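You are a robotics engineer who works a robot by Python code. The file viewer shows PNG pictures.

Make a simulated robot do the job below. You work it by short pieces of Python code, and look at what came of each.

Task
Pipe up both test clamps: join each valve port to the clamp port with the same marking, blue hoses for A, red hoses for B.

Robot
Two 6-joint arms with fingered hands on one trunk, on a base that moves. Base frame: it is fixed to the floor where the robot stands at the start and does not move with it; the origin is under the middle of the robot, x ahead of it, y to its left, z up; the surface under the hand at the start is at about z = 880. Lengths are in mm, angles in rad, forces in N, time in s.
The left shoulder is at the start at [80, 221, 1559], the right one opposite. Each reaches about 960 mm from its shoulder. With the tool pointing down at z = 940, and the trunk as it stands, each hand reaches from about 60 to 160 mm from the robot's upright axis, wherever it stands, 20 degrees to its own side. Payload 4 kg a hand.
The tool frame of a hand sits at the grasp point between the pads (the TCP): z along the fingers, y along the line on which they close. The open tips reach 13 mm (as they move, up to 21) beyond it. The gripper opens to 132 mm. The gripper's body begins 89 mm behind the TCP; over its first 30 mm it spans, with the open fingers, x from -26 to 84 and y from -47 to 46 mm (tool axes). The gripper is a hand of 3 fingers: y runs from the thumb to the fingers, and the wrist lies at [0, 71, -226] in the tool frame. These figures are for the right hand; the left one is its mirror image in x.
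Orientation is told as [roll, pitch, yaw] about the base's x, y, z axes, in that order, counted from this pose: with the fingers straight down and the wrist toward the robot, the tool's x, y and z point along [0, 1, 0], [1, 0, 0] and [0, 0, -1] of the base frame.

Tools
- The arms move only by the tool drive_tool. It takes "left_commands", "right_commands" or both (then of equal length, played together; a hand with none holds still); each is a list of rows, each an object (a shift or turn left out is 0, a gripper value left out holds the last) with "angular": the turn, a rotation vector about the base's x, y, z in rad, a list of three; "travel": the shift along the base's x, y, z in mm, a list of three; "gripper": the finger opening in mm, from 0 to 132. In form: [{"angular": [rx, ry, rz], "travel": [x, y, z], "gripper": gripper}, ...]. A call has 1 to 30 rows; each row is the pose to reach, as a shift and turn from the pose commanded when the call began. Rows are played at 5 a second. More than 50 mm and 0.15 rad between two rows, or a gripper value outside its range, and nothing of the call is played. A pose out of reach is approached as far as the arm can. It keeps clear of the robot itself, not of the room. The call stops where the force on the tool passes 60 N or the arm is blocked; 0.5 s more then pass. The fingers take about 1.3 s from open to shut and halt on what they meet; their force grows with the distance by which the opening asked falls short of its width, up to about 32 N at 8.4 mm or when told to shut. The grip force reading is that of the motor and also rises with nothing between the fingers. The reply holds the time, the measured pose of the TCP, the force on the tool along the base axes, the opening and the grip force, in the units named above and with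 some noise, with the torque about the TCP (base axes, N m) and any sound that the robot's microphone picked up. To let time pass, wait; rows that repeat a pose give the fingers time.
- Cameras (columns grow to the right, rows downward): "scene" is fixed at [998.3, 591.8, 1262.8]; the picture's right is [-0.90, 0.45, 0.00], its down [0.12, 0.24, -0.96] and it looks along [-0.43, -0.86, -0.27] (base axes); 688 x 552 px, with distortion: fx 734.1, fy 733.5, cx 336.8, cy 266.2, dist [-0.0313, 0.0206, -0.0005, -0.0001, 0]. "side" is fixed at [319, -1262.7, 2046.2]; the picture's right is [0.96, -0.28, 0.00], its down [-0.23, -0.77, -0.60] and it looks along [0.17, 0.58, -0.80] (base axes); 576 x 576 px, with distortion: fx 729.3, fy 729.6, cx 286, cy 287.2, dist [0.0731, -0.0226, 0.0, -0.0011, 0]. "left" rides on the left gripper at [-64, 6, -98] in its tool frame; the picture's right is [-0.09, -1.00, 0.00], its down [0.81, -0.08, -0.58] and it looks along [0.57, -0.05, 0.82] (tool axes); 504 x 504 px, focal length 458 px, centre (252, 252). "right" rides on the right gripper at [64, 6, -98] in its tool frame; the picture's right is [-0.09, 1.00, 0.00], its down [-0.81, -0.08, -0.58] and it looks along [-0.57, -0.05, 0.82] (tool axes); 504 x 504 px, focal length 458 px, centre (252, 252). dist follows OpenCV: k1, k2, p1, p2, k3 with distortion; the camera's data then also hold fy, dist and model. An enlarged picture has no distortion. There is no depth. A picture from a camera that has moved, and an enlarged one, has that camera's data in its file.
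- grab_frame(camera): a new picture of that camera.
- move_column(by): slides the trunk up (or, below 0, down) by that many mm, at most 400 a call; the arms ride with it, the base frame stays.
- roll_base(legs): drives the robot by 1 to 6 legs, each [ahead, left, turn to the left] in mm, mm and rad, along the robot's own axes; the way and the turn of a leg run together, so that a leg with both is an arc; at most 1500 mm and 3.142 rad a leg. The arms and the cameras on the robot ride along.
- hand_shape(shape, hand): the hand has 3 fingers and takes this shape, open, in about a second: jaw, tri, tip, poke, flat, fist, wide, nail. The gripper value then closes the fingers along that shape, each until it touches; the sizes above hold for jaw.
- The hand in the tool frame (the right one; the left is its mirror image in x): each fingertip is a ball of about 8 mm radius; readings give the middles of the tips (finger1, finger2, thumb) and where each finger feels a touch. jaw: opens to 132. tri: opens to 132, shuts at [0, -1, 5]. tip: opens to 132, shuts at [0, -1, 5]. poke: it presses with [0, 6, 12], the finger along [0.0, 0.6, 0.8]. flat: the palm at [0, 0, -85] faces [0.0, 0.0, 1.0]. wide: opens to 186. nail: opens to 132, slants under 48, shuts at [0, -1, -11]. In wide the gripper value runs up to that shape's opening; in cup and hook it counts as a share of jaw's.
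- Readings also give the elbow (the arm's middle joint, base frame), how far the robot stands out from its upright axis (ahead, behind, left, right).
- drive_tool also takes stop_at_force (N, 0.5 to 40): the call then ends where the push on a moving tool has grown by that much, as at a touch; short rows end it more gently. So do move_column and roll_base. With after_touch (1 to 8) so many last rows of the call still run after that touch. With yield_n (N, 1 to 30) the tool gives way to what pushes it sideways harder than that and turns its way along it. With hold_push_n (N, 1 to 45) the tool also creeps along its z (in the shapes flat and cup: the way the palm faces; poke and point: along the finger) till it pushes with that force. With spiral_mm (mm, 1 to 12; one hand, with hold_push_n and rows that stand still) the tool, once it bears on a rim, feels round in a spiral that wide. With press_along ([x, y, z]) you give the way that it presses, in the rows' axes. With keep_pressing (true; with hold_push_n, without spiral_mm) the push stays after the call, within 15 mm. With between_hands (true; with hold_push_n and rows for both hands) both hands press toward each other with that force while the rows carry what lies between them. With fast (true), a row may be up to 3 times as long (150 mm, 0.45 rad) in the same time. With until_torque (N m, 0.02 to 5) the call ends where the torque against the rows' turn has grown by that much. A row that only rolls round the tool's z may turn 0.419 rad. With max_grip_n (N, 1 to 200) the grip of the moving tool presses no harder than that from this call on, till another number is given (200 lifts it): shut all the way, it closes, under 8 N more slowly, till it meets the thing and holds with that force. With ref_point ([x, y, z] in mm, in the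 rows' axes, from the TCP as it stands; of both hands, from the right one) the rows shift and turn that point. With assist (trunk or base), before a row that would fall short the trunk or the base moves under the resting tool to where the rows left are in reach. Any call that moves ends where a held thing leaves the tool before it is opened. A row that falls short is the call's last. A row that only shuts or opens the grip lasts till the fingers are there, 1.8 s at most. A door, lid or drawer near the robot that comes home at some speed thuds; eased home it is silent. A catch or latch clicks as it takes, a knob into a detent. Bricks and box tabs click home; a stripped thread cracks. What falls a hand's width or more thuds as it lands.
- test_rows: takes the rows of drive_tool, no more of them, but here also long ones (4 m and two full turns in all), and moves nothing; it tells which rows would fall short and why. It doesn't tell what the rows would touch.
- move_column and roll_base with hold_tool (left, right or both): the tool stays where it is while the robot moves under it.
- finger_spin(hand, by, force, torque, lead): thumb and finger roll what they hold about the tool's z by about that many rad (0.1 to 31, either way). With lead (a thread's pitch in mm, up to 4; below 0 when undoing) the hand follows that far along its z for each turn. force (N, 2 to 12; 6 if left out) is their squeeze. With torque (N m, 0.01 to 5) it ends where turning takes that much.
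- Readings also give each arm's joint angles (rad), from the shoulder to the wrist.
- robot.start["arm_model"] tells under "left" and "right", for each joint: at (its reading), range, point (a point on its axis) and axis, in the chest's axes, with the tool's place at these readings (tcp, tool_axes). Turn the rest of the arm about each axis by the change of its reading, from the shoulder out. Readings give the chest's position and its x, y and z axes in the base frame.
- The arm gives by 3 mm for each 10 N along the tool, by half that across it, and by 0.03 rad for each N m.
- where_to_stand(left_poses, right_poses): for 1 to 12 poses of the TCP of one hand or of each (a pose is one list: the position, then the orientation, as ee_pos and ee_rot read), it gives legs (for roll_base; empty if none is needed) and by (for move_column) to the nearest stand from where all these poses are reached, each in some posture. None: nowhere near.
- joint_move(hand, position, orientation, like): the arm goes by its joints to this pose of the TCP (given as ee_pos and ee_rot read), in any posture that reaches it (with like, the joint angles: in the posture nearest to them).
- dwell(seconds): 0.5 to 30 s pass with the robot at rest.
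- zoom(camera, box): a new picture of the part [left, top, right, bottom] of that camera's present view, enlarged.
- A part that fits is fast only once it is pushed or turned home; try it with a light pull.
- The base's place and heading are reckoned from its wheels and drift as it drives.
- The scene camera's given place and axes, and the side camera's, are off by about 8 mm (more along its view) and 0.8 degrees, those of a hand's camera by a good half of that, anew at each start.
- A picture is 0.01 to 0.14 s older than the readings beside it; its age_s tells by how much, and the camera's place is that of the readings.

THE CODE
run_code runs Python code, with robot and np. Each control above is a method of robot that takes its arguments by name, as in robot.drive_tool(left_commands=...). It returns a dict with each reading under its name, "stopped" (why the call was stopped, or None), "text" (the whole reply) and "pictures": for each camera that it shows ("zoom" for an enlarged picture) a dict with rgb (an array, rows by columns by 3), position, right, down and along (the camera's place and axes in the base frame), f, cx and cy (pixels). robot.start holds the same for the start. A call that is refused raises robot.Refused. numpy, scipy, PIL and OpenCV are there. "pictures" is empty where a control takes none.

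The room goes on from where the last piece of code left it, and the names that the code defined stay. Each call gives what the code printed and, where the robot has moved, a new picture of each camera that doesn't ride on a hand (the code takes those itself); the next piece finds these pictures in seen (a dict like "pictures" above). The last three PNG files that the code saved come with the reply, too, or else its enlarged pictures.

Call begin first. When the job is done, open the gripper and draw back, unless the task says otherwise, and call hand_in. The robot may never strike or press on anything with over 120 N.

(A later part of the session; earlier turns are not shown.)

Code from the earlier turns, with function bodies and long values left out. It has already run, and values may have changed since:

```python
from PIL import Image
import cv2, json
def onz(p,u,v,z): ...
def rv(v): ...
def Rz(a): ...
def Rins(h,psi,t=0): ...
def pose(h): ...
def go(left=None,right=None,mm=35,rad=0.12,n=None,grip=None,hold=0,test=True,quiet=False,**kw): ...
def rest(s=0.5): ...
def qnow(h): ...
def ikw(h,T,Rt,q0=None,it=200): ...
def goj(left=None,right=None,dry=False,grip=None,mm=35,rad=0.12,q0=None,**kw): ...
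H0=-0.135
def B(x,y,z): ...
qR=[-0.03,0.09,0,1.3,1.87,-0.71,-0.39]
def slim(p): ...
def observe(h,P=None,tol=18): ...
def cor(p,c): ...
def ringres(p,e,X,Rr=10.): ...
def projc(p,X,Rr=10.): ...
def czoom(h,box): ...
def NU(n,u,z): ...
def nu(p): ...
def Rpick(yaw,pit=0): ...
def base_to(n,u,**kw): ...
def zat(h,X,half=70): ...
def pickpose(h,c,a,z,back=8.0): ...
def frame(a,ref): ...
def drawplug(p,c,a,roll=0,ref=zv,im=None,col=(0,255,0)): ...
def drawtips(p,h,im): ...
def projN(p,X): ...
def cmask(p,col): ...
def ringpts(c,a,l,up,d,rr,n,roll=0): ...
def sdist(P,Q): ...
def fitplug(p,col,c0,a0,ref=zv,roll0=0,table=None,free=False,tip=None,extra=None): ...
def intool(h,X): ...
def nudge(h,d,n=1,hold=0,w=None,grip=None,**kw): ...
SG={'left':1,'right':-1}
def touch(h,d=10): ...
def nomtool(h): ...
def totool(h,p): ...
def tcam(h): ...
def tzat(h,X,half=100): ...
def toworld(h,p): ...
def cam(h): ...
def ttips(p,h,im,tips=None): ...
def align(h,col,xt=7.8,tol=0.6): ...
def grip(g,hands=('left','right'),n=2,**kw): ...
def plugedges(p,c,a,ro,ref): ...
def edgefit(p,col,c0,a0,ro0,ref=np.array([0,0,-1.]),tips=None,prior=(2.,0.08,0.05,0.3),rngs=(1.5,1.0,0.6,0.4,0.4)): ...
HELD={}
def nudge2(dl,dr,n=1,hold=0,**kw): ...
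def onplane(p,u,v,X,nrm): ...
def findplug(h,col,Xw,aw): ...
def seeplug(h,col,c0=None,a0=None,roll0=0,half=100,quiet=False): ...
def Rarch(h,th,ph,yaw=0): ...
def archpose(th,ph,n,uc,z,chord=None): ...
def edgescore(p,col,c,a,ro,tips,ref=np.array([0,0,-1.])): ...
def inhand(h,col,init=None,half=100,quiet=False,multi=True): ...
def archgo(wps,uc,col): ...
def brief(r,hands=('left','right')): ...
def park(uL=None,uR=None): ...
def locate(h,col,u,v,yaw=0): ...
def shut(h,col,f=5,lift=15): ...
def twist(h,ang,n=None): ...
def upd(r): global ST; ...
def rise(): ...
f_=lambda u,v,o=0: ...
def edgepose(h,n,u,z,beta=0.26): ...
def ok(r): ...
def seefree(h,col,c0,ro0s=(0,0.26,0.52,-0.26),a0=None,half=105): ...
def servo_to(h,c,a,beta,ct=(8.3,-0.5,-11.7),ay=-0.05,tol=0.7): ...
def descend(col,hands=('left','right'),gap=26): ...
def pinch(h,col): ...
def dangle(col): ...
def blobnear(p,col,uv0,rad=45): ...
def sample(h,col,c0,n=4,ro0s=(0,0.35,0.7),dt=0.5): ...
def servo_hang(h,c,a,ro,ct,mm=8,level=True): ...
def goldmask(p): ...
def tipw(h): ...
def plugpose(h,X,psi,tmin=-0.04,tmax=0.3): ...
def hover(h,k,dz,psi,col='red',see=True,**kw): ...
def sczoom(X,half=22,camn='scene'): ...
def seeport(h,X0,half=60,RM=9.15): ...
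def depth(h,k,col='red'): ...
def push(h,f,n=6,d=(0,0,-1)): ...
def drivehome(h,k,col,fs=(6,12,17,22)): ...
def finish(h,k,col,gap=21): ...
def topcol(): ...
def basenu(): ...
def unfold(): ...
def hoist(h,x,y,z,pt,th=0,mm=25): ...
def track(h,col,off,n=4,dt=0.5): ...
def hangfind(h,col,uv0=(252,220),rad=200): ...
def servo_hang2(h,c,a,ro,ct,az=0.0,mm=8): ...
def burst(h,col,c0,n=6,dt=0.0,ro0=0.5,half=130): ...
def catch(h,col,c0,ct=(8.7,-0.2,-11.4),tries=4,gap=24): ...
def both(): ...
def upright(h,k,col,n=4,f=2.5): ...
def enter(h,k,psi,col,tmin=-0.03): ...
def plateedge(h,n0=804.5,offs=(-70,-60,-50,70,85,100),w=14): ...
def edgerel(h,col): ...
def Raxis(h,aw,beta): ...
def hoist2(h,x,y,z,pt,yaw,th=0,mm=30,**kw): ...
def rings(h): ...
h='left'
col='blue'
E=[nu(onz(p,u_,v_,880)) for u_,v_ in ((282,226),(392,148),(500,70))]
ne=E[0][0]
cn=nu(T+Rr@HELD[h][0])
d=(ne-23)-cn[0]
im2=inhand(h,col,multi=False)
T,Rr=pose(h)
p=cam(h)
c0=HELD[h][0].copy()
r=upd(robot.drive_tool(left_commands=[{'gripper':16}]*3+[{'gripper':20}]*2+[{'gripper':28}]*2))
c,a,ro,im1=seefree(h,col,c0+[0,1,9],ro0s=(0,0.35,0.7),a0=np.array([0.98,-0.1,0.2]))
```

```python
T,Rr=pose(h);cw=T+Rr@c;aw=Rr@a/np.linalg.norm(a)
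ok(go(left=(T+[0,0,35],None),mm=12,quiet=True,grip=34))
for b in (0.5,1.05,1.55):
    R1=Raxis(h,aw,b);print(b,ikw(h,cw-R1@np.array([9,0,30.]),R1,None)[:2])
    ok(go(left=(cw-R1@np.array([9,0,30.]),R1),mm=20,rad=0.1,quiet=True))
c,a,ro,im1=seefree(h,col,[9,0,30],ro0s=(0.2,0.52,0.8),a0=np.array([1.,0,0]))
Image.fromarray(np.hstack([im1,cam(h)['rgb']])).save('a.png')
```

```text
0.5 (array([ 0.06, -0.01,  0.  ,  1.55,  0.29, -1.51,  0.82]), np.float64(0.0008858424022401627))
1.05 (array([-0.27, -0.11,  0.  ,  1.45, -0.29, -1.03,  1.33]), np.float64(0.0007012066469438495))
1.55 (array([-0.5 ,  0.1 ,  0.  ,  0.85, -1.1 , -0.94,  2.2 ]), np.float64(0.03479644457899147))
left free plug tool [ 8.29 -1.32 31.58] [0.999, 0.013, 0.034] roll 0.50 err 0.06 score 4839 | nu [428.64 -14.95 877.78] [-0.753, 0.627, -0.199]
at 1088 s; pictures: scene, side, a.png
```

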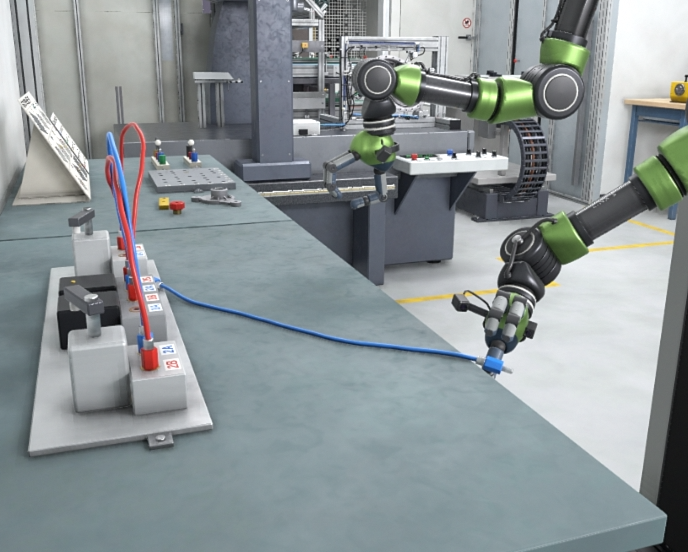

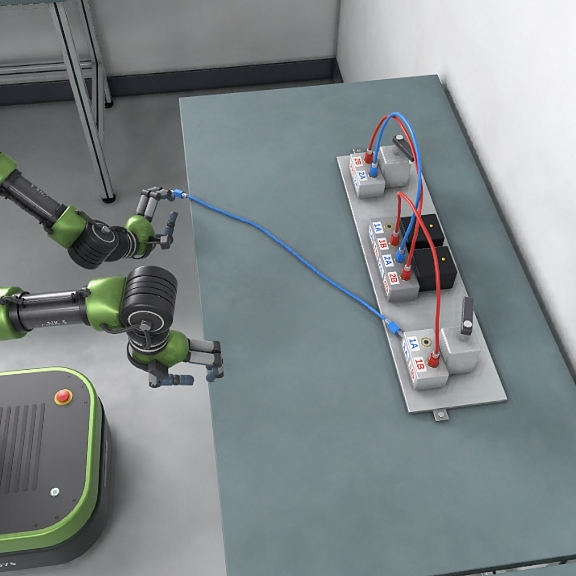

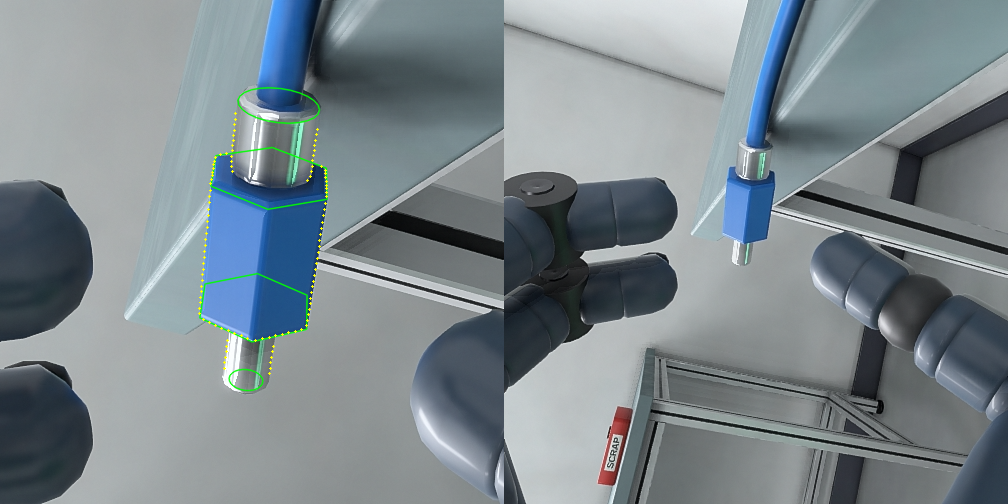

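```python
T,Rr=pose(h);ctv=np.array([9.0,-0.3,-10.8]);cw=T+Rr@c
R2=Rr@rv(np.array([0,1.,0])*(a[2]+0.01)*-SG[h])
ok(go(left=(cw-R2@ctv,R2),mm=7,rad=0.05,hold=1,grip=26,quiet=True,stop_at_force=4))
for i in range(3):
    c,a,ro,im1=seefree(h,col,ctv,ro0s=(0.3,0.52,0.75),a0=np.array([1.,0,0]));e=c-ctv
    if abs(e[0])<0.8 and abs(e[1])<1.5 and abs(e[2])<0.8: break
    T,Rr=pose(h);nudge(h,Rr@e,n=2,hold=1)
r=grip(0,(h,),n=4,max_grip_n=5);print(r['left_fingertips'],r['left_finger_gap'])
im2=inhand(h,col,(c,a,0.52))
Image.fromarray(np.hstack([im1,im2])).save('a.png')
```

```text
left free plug tool [  8.04   0.67 -12.12] [1.0, 0.015, 0.01] roll 0.51 err 0.06 score 4887 | nu [429.55 -14.9  877.38] [-0.743, 0.639, -0.199]
left free plug tool [  8.77  -0.42 -12.7 ] [1.0, 0.014, 0.025] roll 0.51 err 0.06 score 4902 | nu [429.65 -15.41 877.77] [-0.732, 0.651, -0.2]
left free plug tool [  9.83  -0.93 -10.82] [1.0, 0.014, 0.015] roll 0.51 err 0.06 score 4929 | nu [429.29 -15.24 878.23] [-0.74, 0.642, -0.2]
[[-11.7, 12.4, -10.7], [11.2, 14.5, -9.7], [0.0, -14.1, -12.7]] 10.3
left held [ 8.72  0.23 -9.94] [0.999, -0.034, -0.032] roll 0.43 err 0.07 score 3808 tip [ 34.    -0.62 -10.76] gap 10.3
at 1094 s; pictures: scene, side, a.png
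```

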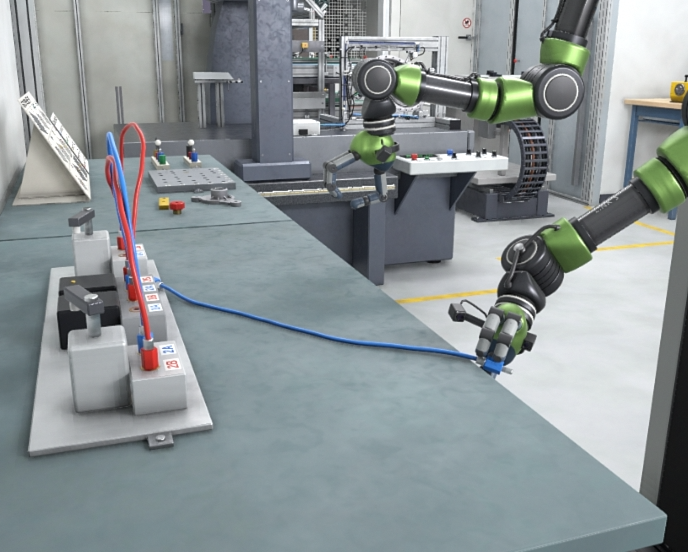

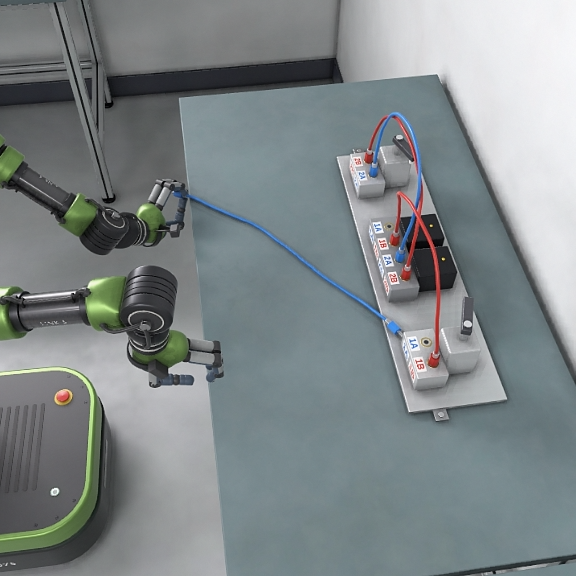

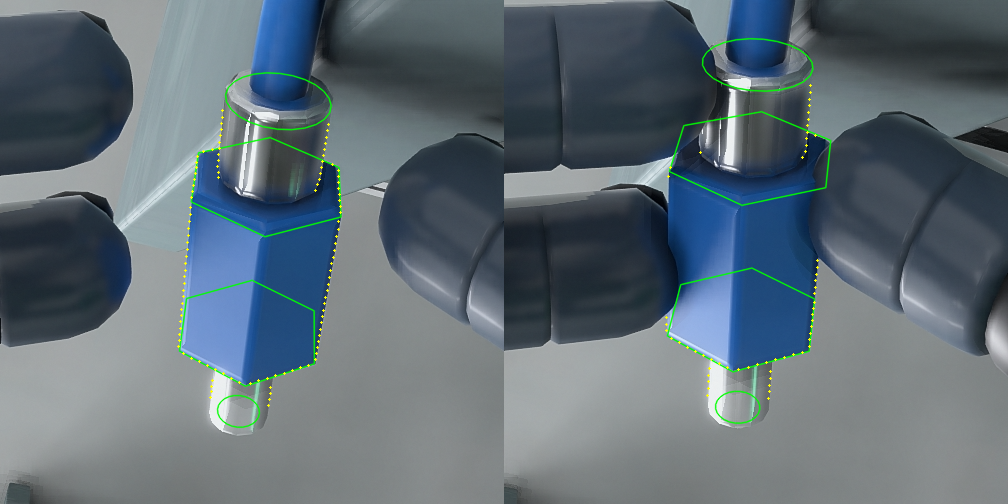

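```python
grip(24,(h,),n=3);ctv=np.array([9.2,-0.3,-11.6])
for i in range(4):
    c,a,ro,im1=seefree(h,col,ctv,ro0s=(0.3,0.52,0.75),a0=np.array([1.,0,0]));e=c-ctv
    if abs(e[0])<0.7 and abs(e[1])<1.5 and abs(e[2])<0.6: break
    T,Rr=pose(h);nudge(h,Rr@e*0.8,n=2,hold=1)
else:
    c,a,ro,im1=seefree(h,col,ctv,ro0s=(0.3,0.52,0.75),a0=np.array([1.,0,0]));e=c-ctv
if abs(e[0])<1.0 and abs(e[2])<0.9:
    r=grip(0,(h,),n=4,max_grip_n=5);print(r['left_fingertips'],r['left_finger_gap'])
    im2=inhand(h,col,(c,a,0.52))
    Image.fromarray(np.hstack([im1,im2])).save('a.png')
```

```text
left free plug tool [ 9.32  0.62 -7.86] [1.0, 0.027, 0.011] roll 0.51 err 0.06 score 4597 | nu [428.72 -13.81 878.61] [-0.743, 0.642, -0.188]
left free plug tool [  9.3   -0.44 -10.85] [0.999, 0.024, 0.02] roll 0.51 err 0.06 score 4846 | nu [429.72 -12.76 877.72] [-0.736, 0.649, -0.19]
left free plug tool [  9.19  -0.56 -11.48] [1.0, 0.024, 0.02] roll 0.51 err 0.06 score 4863 | nu [429.4  -13.15 877.83] [-0.738, 0.647, -0.19]
[[-11.8, 11.8, -11.4], [12.2, 15.6, -10.8], [-0.2, -14.2, -11.9]] 10.1
left held [  8.92   0.69 -11.61] [0.999, 0.003, -0.042] roll 0.41 err 0.06 score 3908 tip [ 34.19   0.78 -12.67] gap 10.1
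at 1099 s; pictures: scene, side, a.png
```

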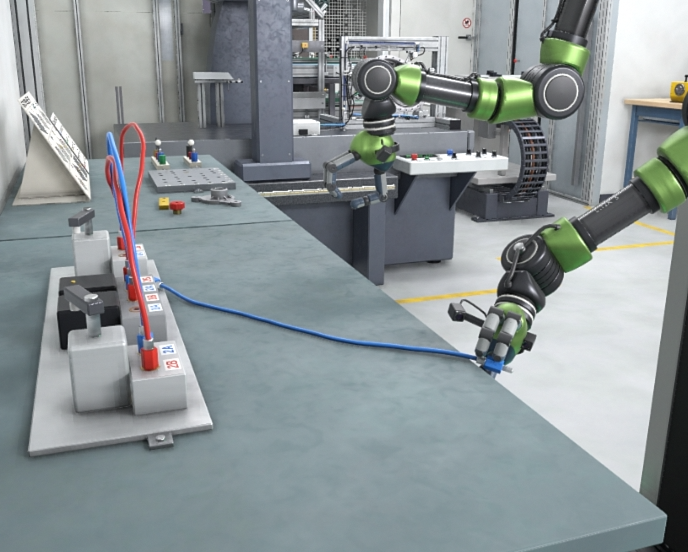

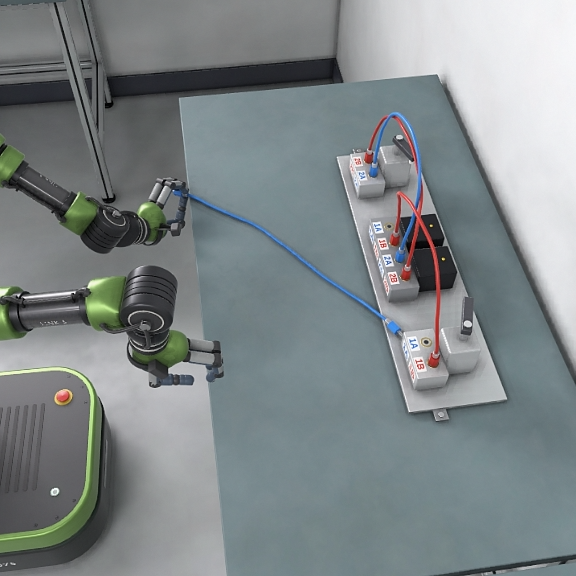

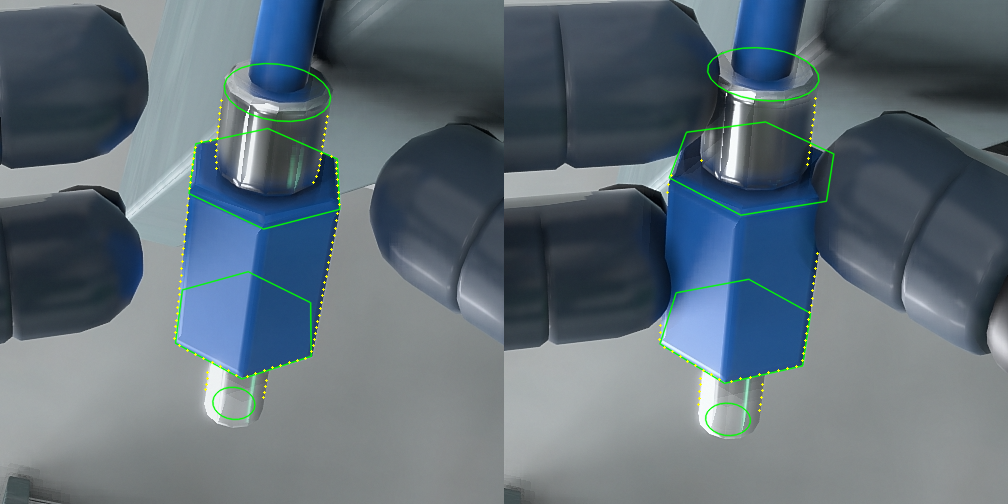

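```python
grip(0,(h,),n=3,max_grip_n=12);inhand(h,col,multi=False)
T,Rr=pose(h);ok(go(left=(T+NU(0,-3,60),None),mm=20,quiet=True))
im1=hoist2(h,550,270,1000,1.7,0.8,th=0.1)
topcol()
ok(goj(right=(B(560,-320,1120),Rins('right',H0+0.1)),q0={'right':qR},grip=None))
base_to(-55,-320)
im2=hoist2(h,570,230,1160,1.75,0.75)
Image.fromarray(np.hstack([im1,im2])).save('a.png')
```

```text
left held [  9.05   0.67 -11.68] [0.999, -0.002, -0.049] roll 0.40 err 0.07 score 3553 tip [ 34.32   0.63 -12.92] gap 9.4
t=1102 stopped=None
 left nu [444.07  -6.9  999.3 ] F(nu) [-0.38 -0.15 -0.1 ] gap 9.4 gf 12.1
left held [  9.92   0.64 -10.79] [1.0, -0.006, 0.015] roll 0.37 err 0.11 score 3547 tip [ 35.22   0.49 -10.41] gap 9.4
t=1108 stopped=None
 right nu [ 451.31 -592.95 1120.6 ] F(nu) [ 0.31 -0.77 -0.2 ] gap 26.2 gf 0.1
base [ -51.39 -323.06    0.  ] -0.137 None
t=1111 stopped=None
 left nu [ 520.29  -92.52 1159.2 ] F(nu) [ 0.33  1.26 -0.8 ] gap 9.4 gf 12.1
left held [  9.43   0.75 -11.22] [1.0, 0.002, -0.028] roll 0.37 err 0.06 score 3634 tip [ 34.72   0.8  -11.92] gap 9.4
at 1112 s; pictures: scene, side, a.png
```

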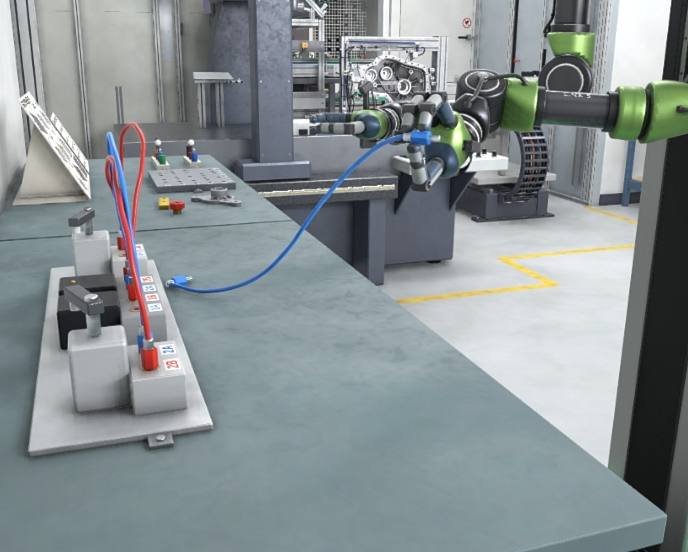

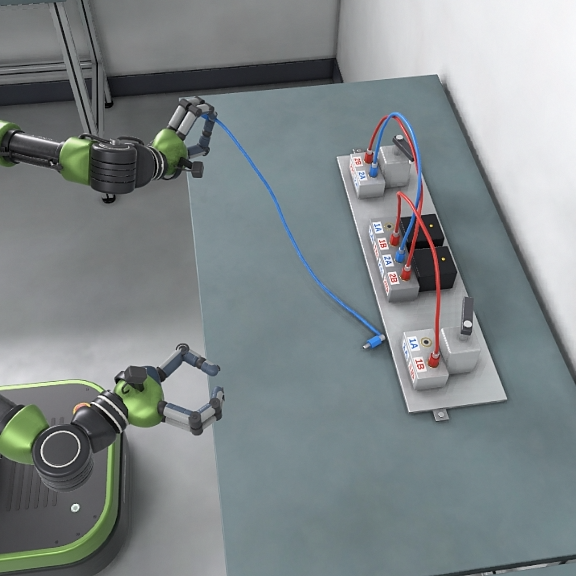

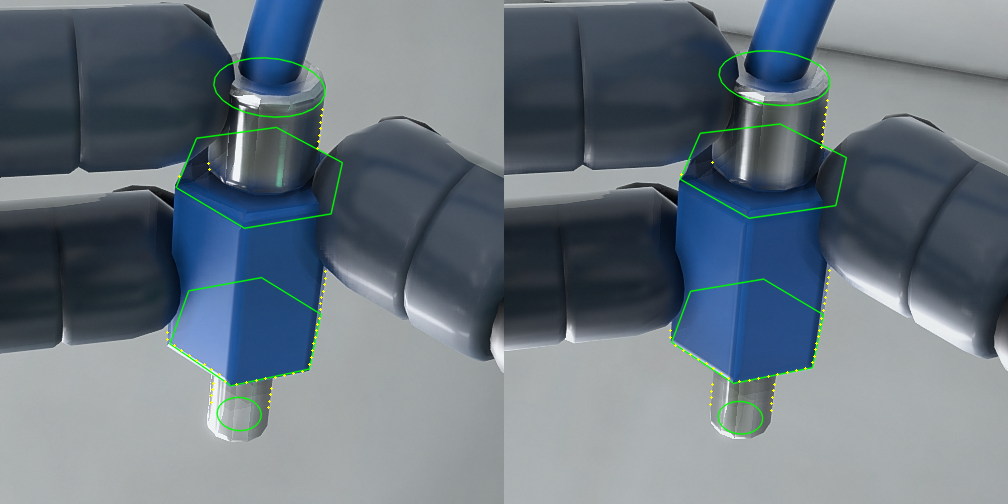

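```python
z=robot.zoom(camera='side',box=[335,295,425,385])['pictures']['zoom'];z2=robot.zoom(camera='scene',box=[130,240,245,332])['pictures']['zoom']
Image.fromarray(z['rgb']).save('a.png');Image.fromarray(z2['rgb']).save('b.png')
```

```text
at 1112 s; pictures: a.png, b.png
```

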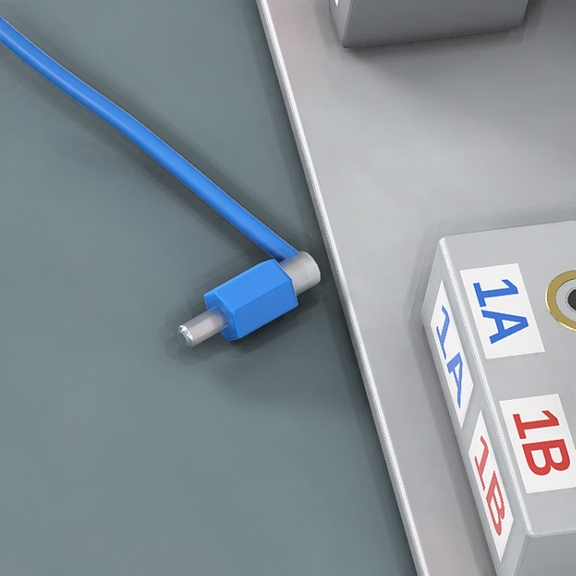

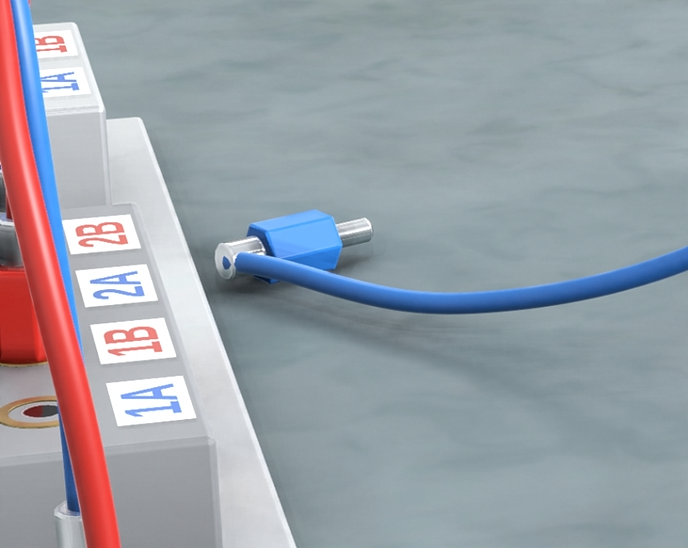

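```python
ims=[]
for i in range(4):
    rest(0.5);ims.append(cv2.resize(robot.zoom(camera='side',box=[335,295,425,385])['pictures']['zoom']['rgb'],(380,380)))
Image.fromarray(np.vstack([np.hstack(ims[:2]),np.hstack(ims[2:])])).save('a.png');im=inhand('left',col,multi=False)
```

```text
left held [  9.29   0.75 -11.28] [0.999, 0.004, -0.043] roll 0.37 err 0.07 score 3629 tip [ 34.57   0.84 -12.37] gap 9.4
at 1114 s; pictures: scene, side, a.png
```

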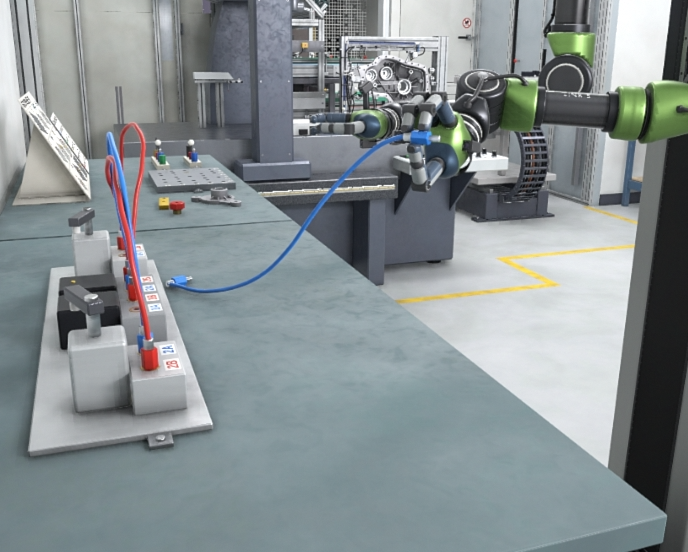

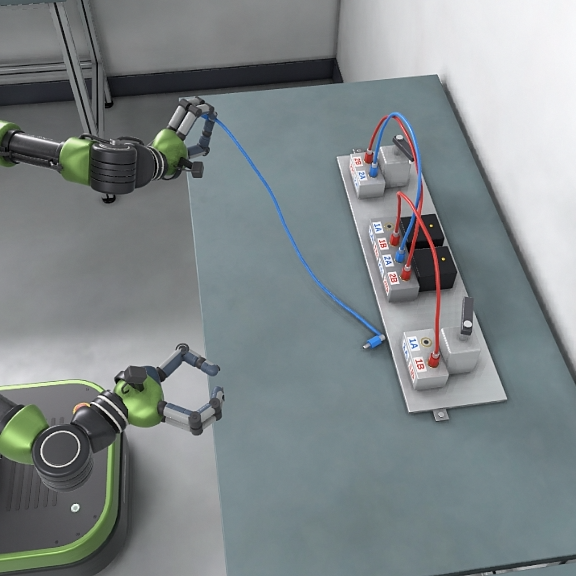

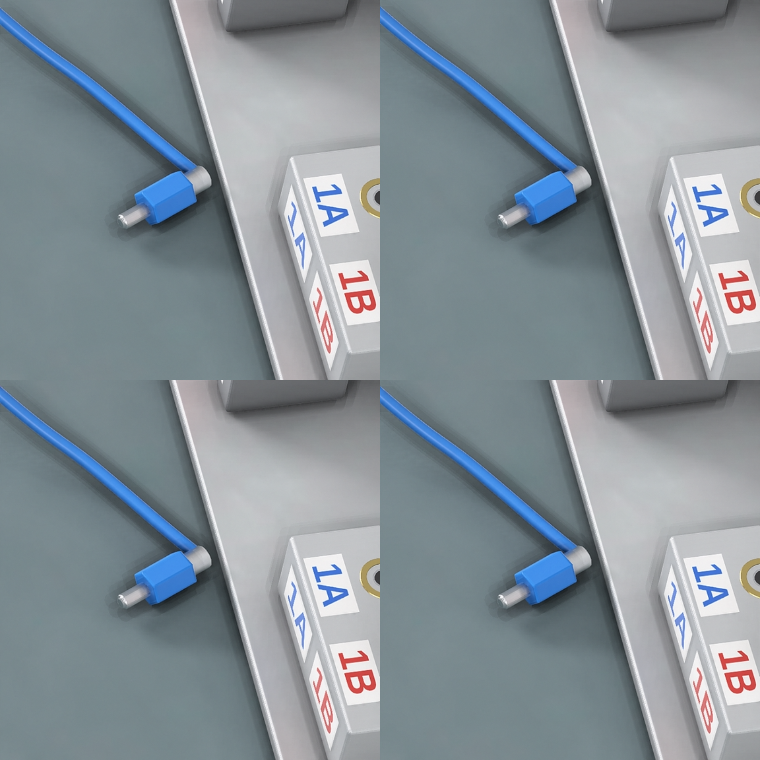

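```python
base_to(30,-370)
im1=hoist2(h,580,160,1310,1.8,0.6)
base_to(115,-415)
im2=hoist2(h,590,100,1400,1.8,0.35,mm=15)
z=robot.zoom(camera='side',box=[310,280,420,390])['pictures']['zoom']
Image.fromarray(np.hstack([im2,cv2.resize(z['rgb'],(504,504))])).save('a.png')
```

```text
base [  29.93 -366.71    0.  ] -0.132 None
t=1118 stopped=None
 left nu [ 613.75 -205.57 1309.8 ] F(nu) [-0.42  0.85  1.1 ] gap 9.4 gf 12.0
left held [  9.14   0.8  -11.44] [0.999, 0.005, -0.046] roll 0.37 err 0.05 score 3523 tip [ 34.41   0.94 -12.6 ] gap 9.4
base [ 114.58 -416.37    0.  ] -0.131 None
t=1123 stopped=None
 left nu [ 705.36 -315.33 1397.8 ] F(nu) [-0.81  1.5   0.1 ] gap 9.4 gf 12.5
left held [  9.35   0.83 -11.17] [0.998, 0.008, -0.058] roll 0.36 err 0.05 score 3509 tip [ 34.6    1.03 -12.63] gap 9.4
at 1123 s; pictures: scene, side, a.png
```

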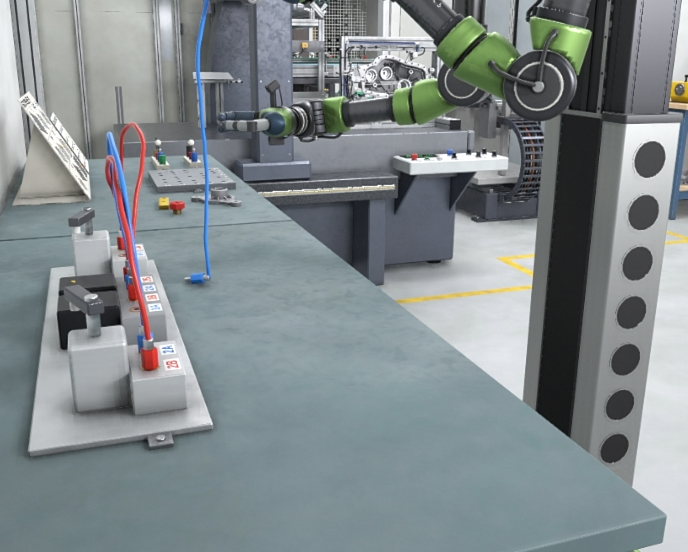

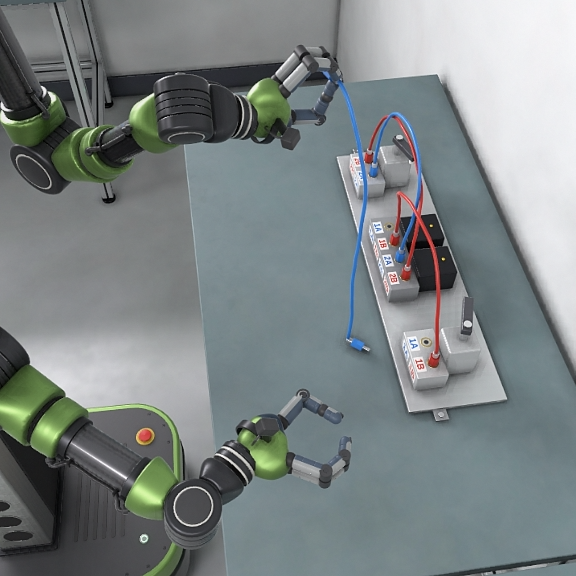

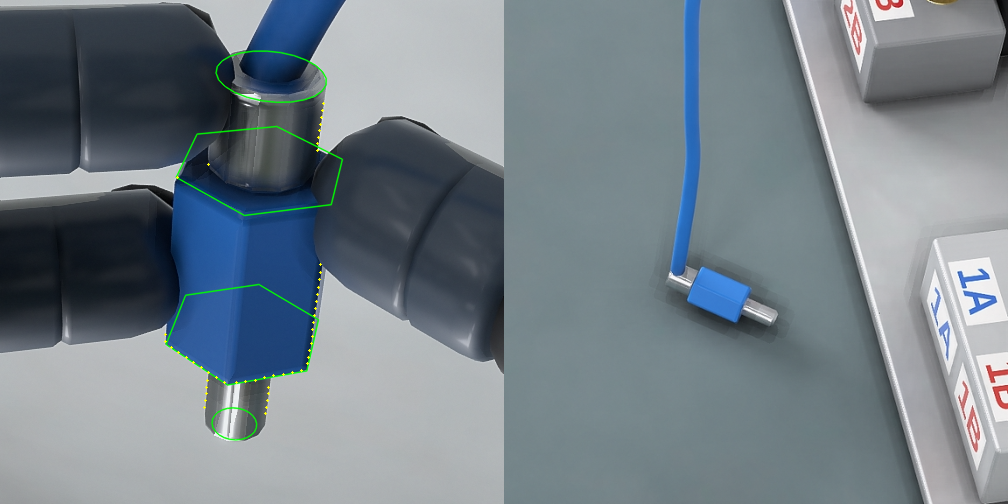

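```python
im1=hoist2(h,595,90,1445,1.9,0.2,mm=4)
z=robot.zoom(camera='side',box=[310,260,420,370])['pictures']['zoom']
ok(goj(left=(B(600,90,1505),Rarch('left',0,1.95,0.1)),right=(B(510,-90,1010),Rins('right',H0+0.35)),mm=18,rad=0.08))
grip(46,('right',),n=1);inhand('left',col,multi=False)
Image.fromarray(np.hstack([cv2.resize(z['rgb'],(504,504)),cam('right')['rgb']])).save('a.png')
```

```text
t=1126 stopped=None
 left nu [ 709.25 -323.89 1445.9 ] F(nu) [-0.85 -0.42 -0.8 ] gap 9.4 gf 12.3
left held [  9.56   0.86 -10.95] [0.999, 0.014, -0.045] roll 0.36 err 0.07 score 3562 tip [ 34.84   1.21 -12.1 ] gap 9.4
t=1131 stopped=None
 left nu [ 716.02 -323.98 1505.3 ] F(nu) [-0.32  0.86 -0.3 ] gap 9.4 gf 12.4
 right nu [ 624.55 -502.01 1011.3 ] F(nu) [-0.18 -0.13 -0.8 ] gap 26.2 gf 0.0
left held [  9.47   0.86 -10.98] [0.998, 0.014, -0.055] roll 0.36 err 0.06 score 3616 tip [ 34.73   1.21 -12.37] gap 9.4
at 1132 s; pictures: scene, side, a.png
```

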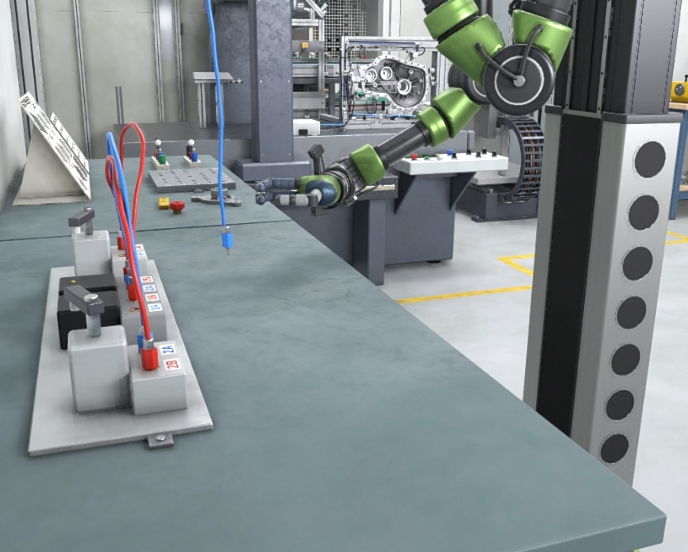

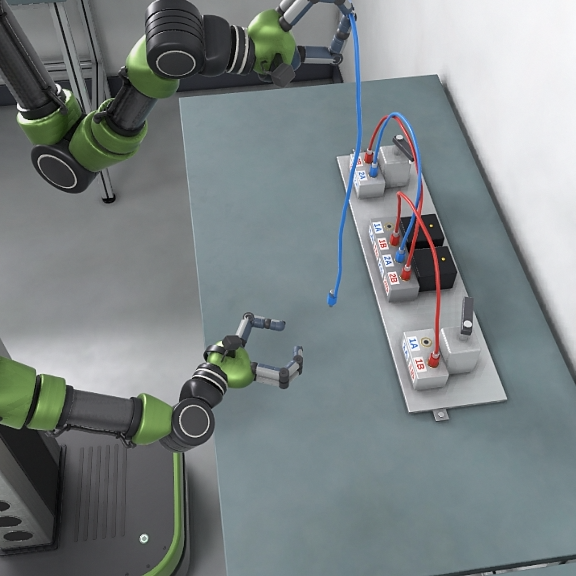

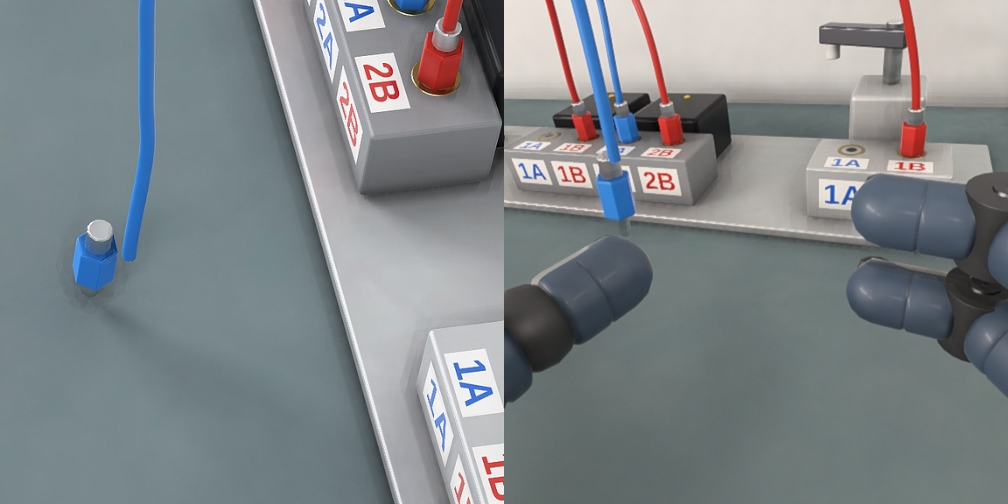

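```python
rest(10);inhand('left',col,multi=False)
h='right';cs=[]
for i in range(4):
    cs.append(hangfind(h,col,(150,215),75));rest(0.5)
c0=np.mean(cs,0);T,Rr=pose(h);print(nu(T+Rr@c0),np.std(cs,0))
Image.fromarray(cam(h)['rgb']).save('a.png')
```

```text
left held [  9.41   0.9  -11.07] [0.999, 0.013, -0.042] roll 0.36 err 0.07 score 3551 tip [ 34.69   1.24 -12.14] gap 9.4
blob 145 188 14.984499 tool [-51.79 -66.44 135.89]
blob 162 191 15.378298 tool [-51.01 -55.19 129.  ]
blob 149 188 15.181398 tool [-50.76 -63.2  132.66]
blob 156 190 15.0 tool [-53.16 -60.1  135.06]
[ 728.28 -398.76  959.15] [0.93 4.15 2.67]
at 1148 s; pictures: scene, side, a.png
```

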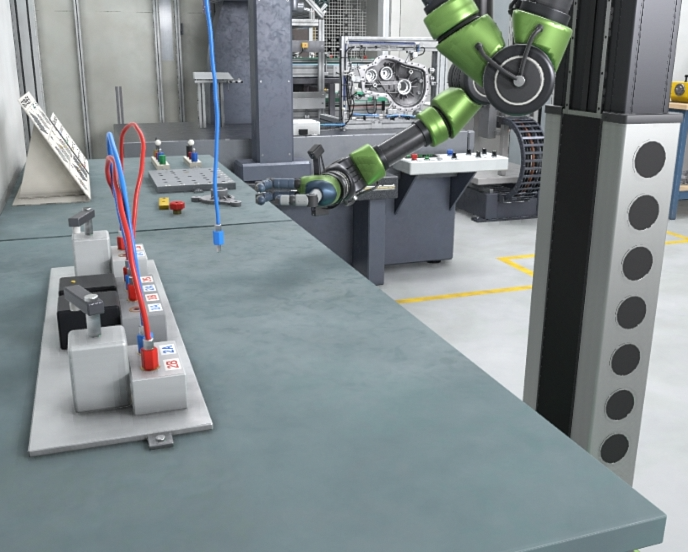

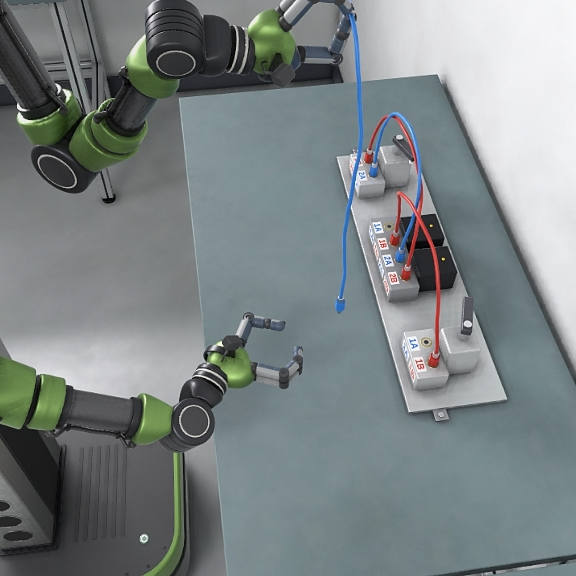

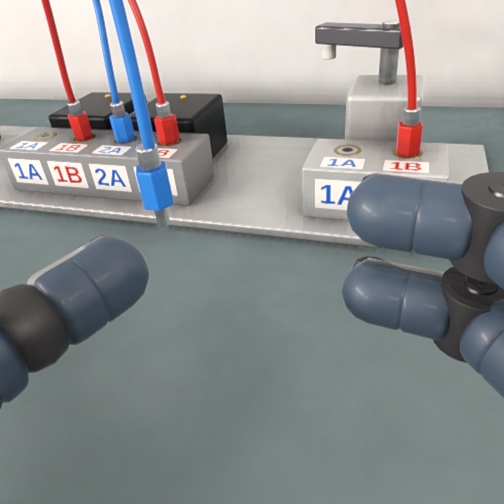

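```python
ok(go(right=(T+Rr@(c0-np.array([-6,0,45.])),None),mm=14,quiet=True,hold=1))
rest(3)
c0=hangfind(h,col,(252,200),110)
c,a,ro,im1,sd=sample(h,col,c0,n=3,ro0s=(0,0.35,0.7));print(c,a,ro,sd)
Image.fromarray(im1).save('a.png')
```

```text
blob 269 164 26.0 tool [-0.11  6.69 41.04]
right free plug tool [ 3.71  5.8  37.02] [-1.0, -0.007, 0.026] roll -0.31 err 0.05 score 5321 | nu [ 720.97 -408.57  967.47] [0.019, 0.013, -1.0]
right free plug tool [ 3.73  5.73 37.14] [-1.0, -0.008, 0.02] roll -0.31 err 0.05 score 5323 | nu [ 721.06 -408.47  967.49] [0.013, 0.012, -1.0]
right free plug tool [ 3.73  5.86 37.01] [-1.0, -0.007, 0.024] roll -0.31 err 0.05 score 5303 | nu [ 720.97 -408.63  967.5 ] [0.017, 0.013, -1.0]
[ 3.72  5.79 37.06] [-1.   -0.01  0.02] -0.3063459780534053 [0.01 0.05 0.06]
at 1157 s; pictures: scene, side, a.png
```

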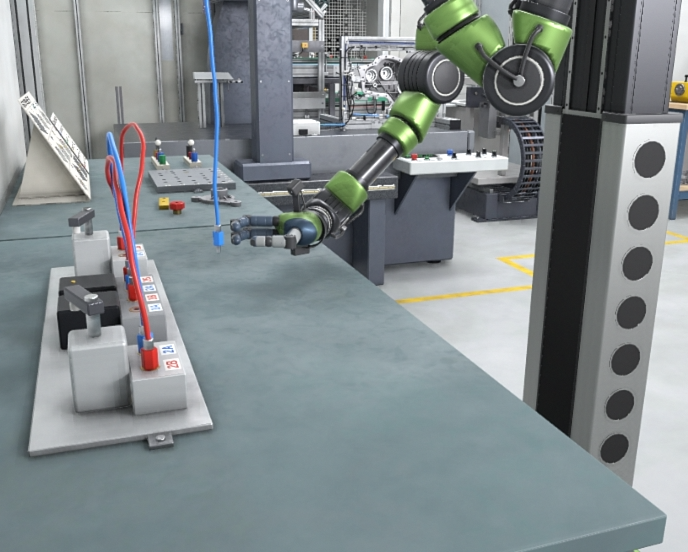

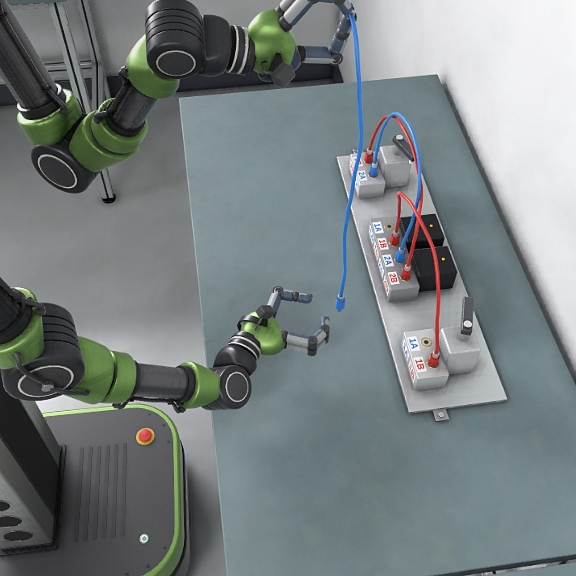

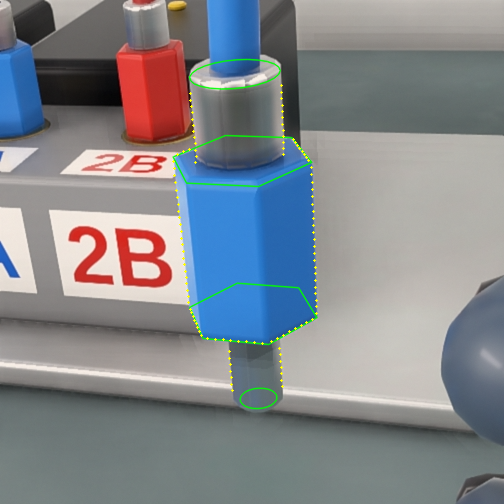

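```python
ctv=servo_hang2(h,c,a,ro,(9.0,-0.3,25.0),az=0.0,mm=10)
T,Rr=pose(h);ok(nudge(h,Rr[:,2]*36.2,n=3,hold=1))
im=catch(h,col,[-9,-0.3,-11.2],ct=(8.7,-0.2,-11.2),tries=6);Image.fromarray(im).save('a.png')
im2=inhand('left',col,multi=False);print(qnow(h))
```

```text
a after [-1. -0.  0.]
right free plug tool [-10.83  -0.2  -16.18] [-1.0, -0.01, 0.028] roll 0.52 err 0.06 score 4751 | nu [ 720.1  -409.58  966.03] [0.034, 0.038, -0.999]
right free plug tool [-7.73 -1.61 -9.6 ] [-1.0, -0.014, 0.027] roll -0.52 err 0.07 score 4952 | nu [ 719.49 -409.28  965.57] [0.032, 0.04, -0.999]
right free plug tool [ -9.06  -0.54 -11.68] [-0.999, -0.015, 0.037] roll 0.52 err 0.08 score 4927 | nu [ 719.73 -409.68  966.2 ] [0.039, 0.047, -0.998]
[[11.8, 12.9, -10.8], [-12.1, 13.6, -11.3], [-0.7, -14.4, -12.4]] 11.2 4.8
right held [ -9.09   0.09 -11.12] [-0.997, -0.073, 0.013] roll 0.61 err 0.07 score 3586 tip [-34.32  -1.75 -10.79] gap 11.2
left held [  9.6    0.88 -10.92] [0.999, 0.013, -0.035] roll 0.36 err 0.06 score 3585 tip [ 34.88   1.22 -11.8 ] gap 9.4
[-0.13  0.41  0.    0.3   1.93 -1.3  -0.92]
at 1164 s; pictures: scene, side, a.png
```

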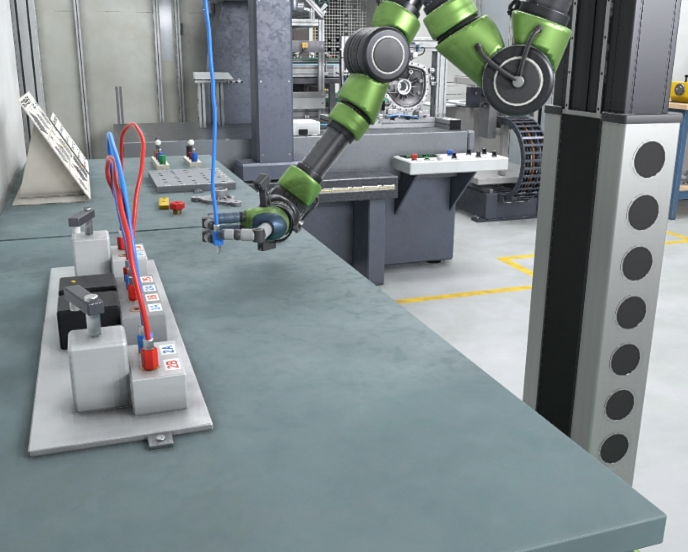

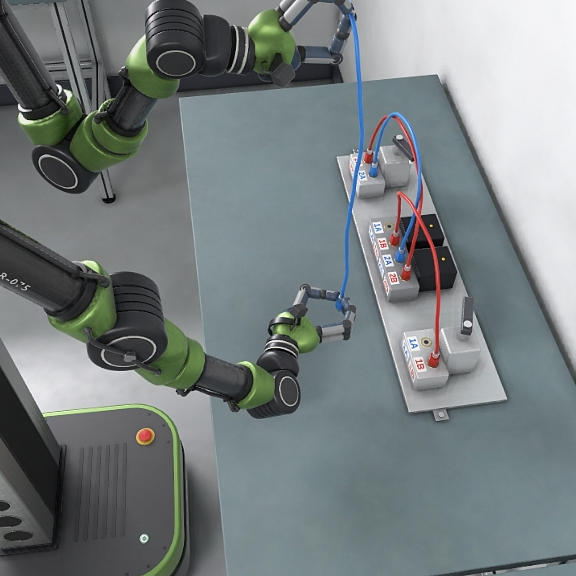

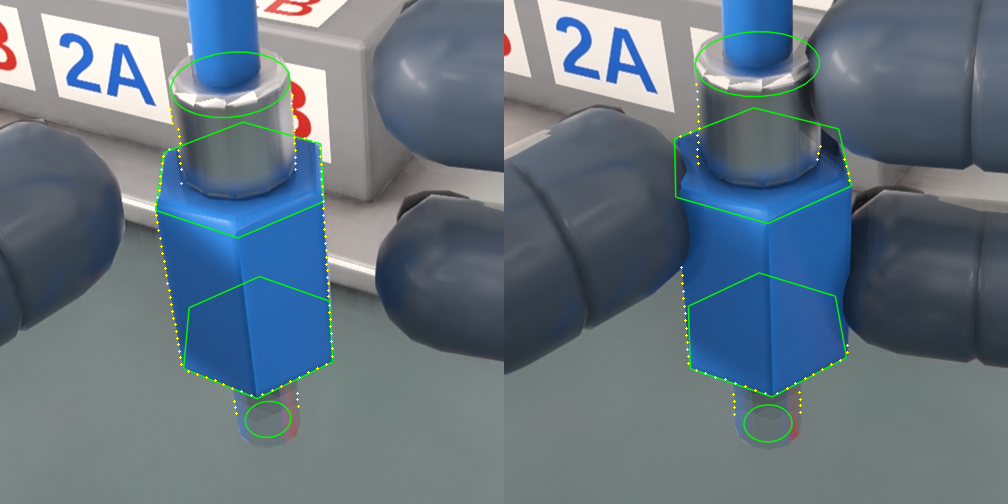

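```python
grip(0,('right',),n=2,max_grip_n=12)
ok(goj(right=(B(590,-60,1025),Rins('right',H0+0.35)),left=(B(595,140,1425),Rarch('left',0.25,1.8)),mm=30,rad=0.1));im1=both()
ok(goj(right=(B(585,-150,1060),Rins('right',H0+0.1)),left=(B(585,170,1270),Rarch('left',0.8,1.68)),mm=30,rad=0.1));im2=both()
ok(goj(left=(B(570,70,1070),Rins('left',H0-0.25,-0.08)),right=(B(570,-230,1070),Rins('right',H0-0.05,-0.03)),mm=30,rad=0.1))
r=upd(robot.move_column(by=-140,hold_tool='both'));print(r['stopped'],r['chest position'])
base_to(185,-250)
im2=both()
Image.fromarray(np.hstack([rings('left'),rings('right')])).save('a.png')
```

```text
t=1166 stopped=None
 left nu [ 706.41 -275.53 1427.4 ] F(nu) [ 0.29 -0.67 -0.7 ] gap 9.4 gf 11.9
 right nu [ 704.83 -470.42 1026.4 ] F(nu) [-0.52  0.84 -1.1 ] gap 10.6 gf 12.2
left held [  9.56   0.84 -11.01] [0.999, 0.003, -0.039] roll 0.35 err 0.10 score 3710 tip [ 34.84   0.92 -11.99] gap 9.4
right held [ -8.97   0.12 -11.67] [-0.997, -0.074, -0.01] roll 0.61 err 0.06 score 3421 tip [-34.2   -1.75 -11.93] gap 10.6
t=1170 stopped=None
 left nu [ 699.43 -242.67 1270.5 ] F(nu) [ 0.23 -0.17 -1.  ] gap 9.5 gf 12.2
 right nu [ 698.12 -566.7  1057.5 ] F(nu) [ 0.42 -0.85 -0.2 ] gap 10.6 gf 11.6
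left held [  9.1    0.84 -11.45] [0.998, -0.002, -0.063] roll 0.35 err 0.06 score 3682 tip [ 34.35   0.78 -13.03] gap 9.5
right held [ -9.16   0.12 -11.46] [-0.997, -0.074, -0.019] roll 0.61 err 0.07 score 3565 tip [-34.38  -1.75 -11.95] gap 10.6
t=1173 stopped=None
 left nu [ 684.03 -344.77 1067.4 ] F(nu) [ 0.71 -0.    0.3 ] gap 9.5 gf 11.8
 right nu [ 686.35 -644.99 1073.  ] F(nu) [-0.09 -0.11 -1.2 ] gap 10.6 gf 11.8
None [61.2, -429.1, 1445.0]
base [ 183.66 -246.62    0.  ] -0.143 None
left held [  8.89   0.81 -11.66] [0.997, -0.003, -0.077] roll 0.34 err 0.05 score 3476 tip [ 34.11   0.74 -13.62] gap 9.5
right held [ -9.06  -0.34 -11.11] [-0.997, -0.072, -0.024] roll 0.56 err 0.07 score 3418 tip [-34.29  -2.15 -11.73] gap 9.8
left ring px 271.0 342.0 [13, 17, 32] [ 856.69 -237.45  928.3 ]
left ring px 211.0 350.0 [27, 23, 157] [ 855.51 -197.51  928.3 ]
left ring px 287.0 345.0 [17, 13, 30] [ 852.32 -247.05  928.3 ]
right ring px 22.0 278.0 [11, 9, 82] [ 961.35 -289.06  928.3 ]
right ring px 273.5 340.0 [20, 17, 100] [ 863.56 -485.43  928.3 ]
right ring px 335.5 336.0 [22, 7, 44] [ 861.75 -523.96  928.3 ]
at 1179 s; pictures: scene, side, a.png
```

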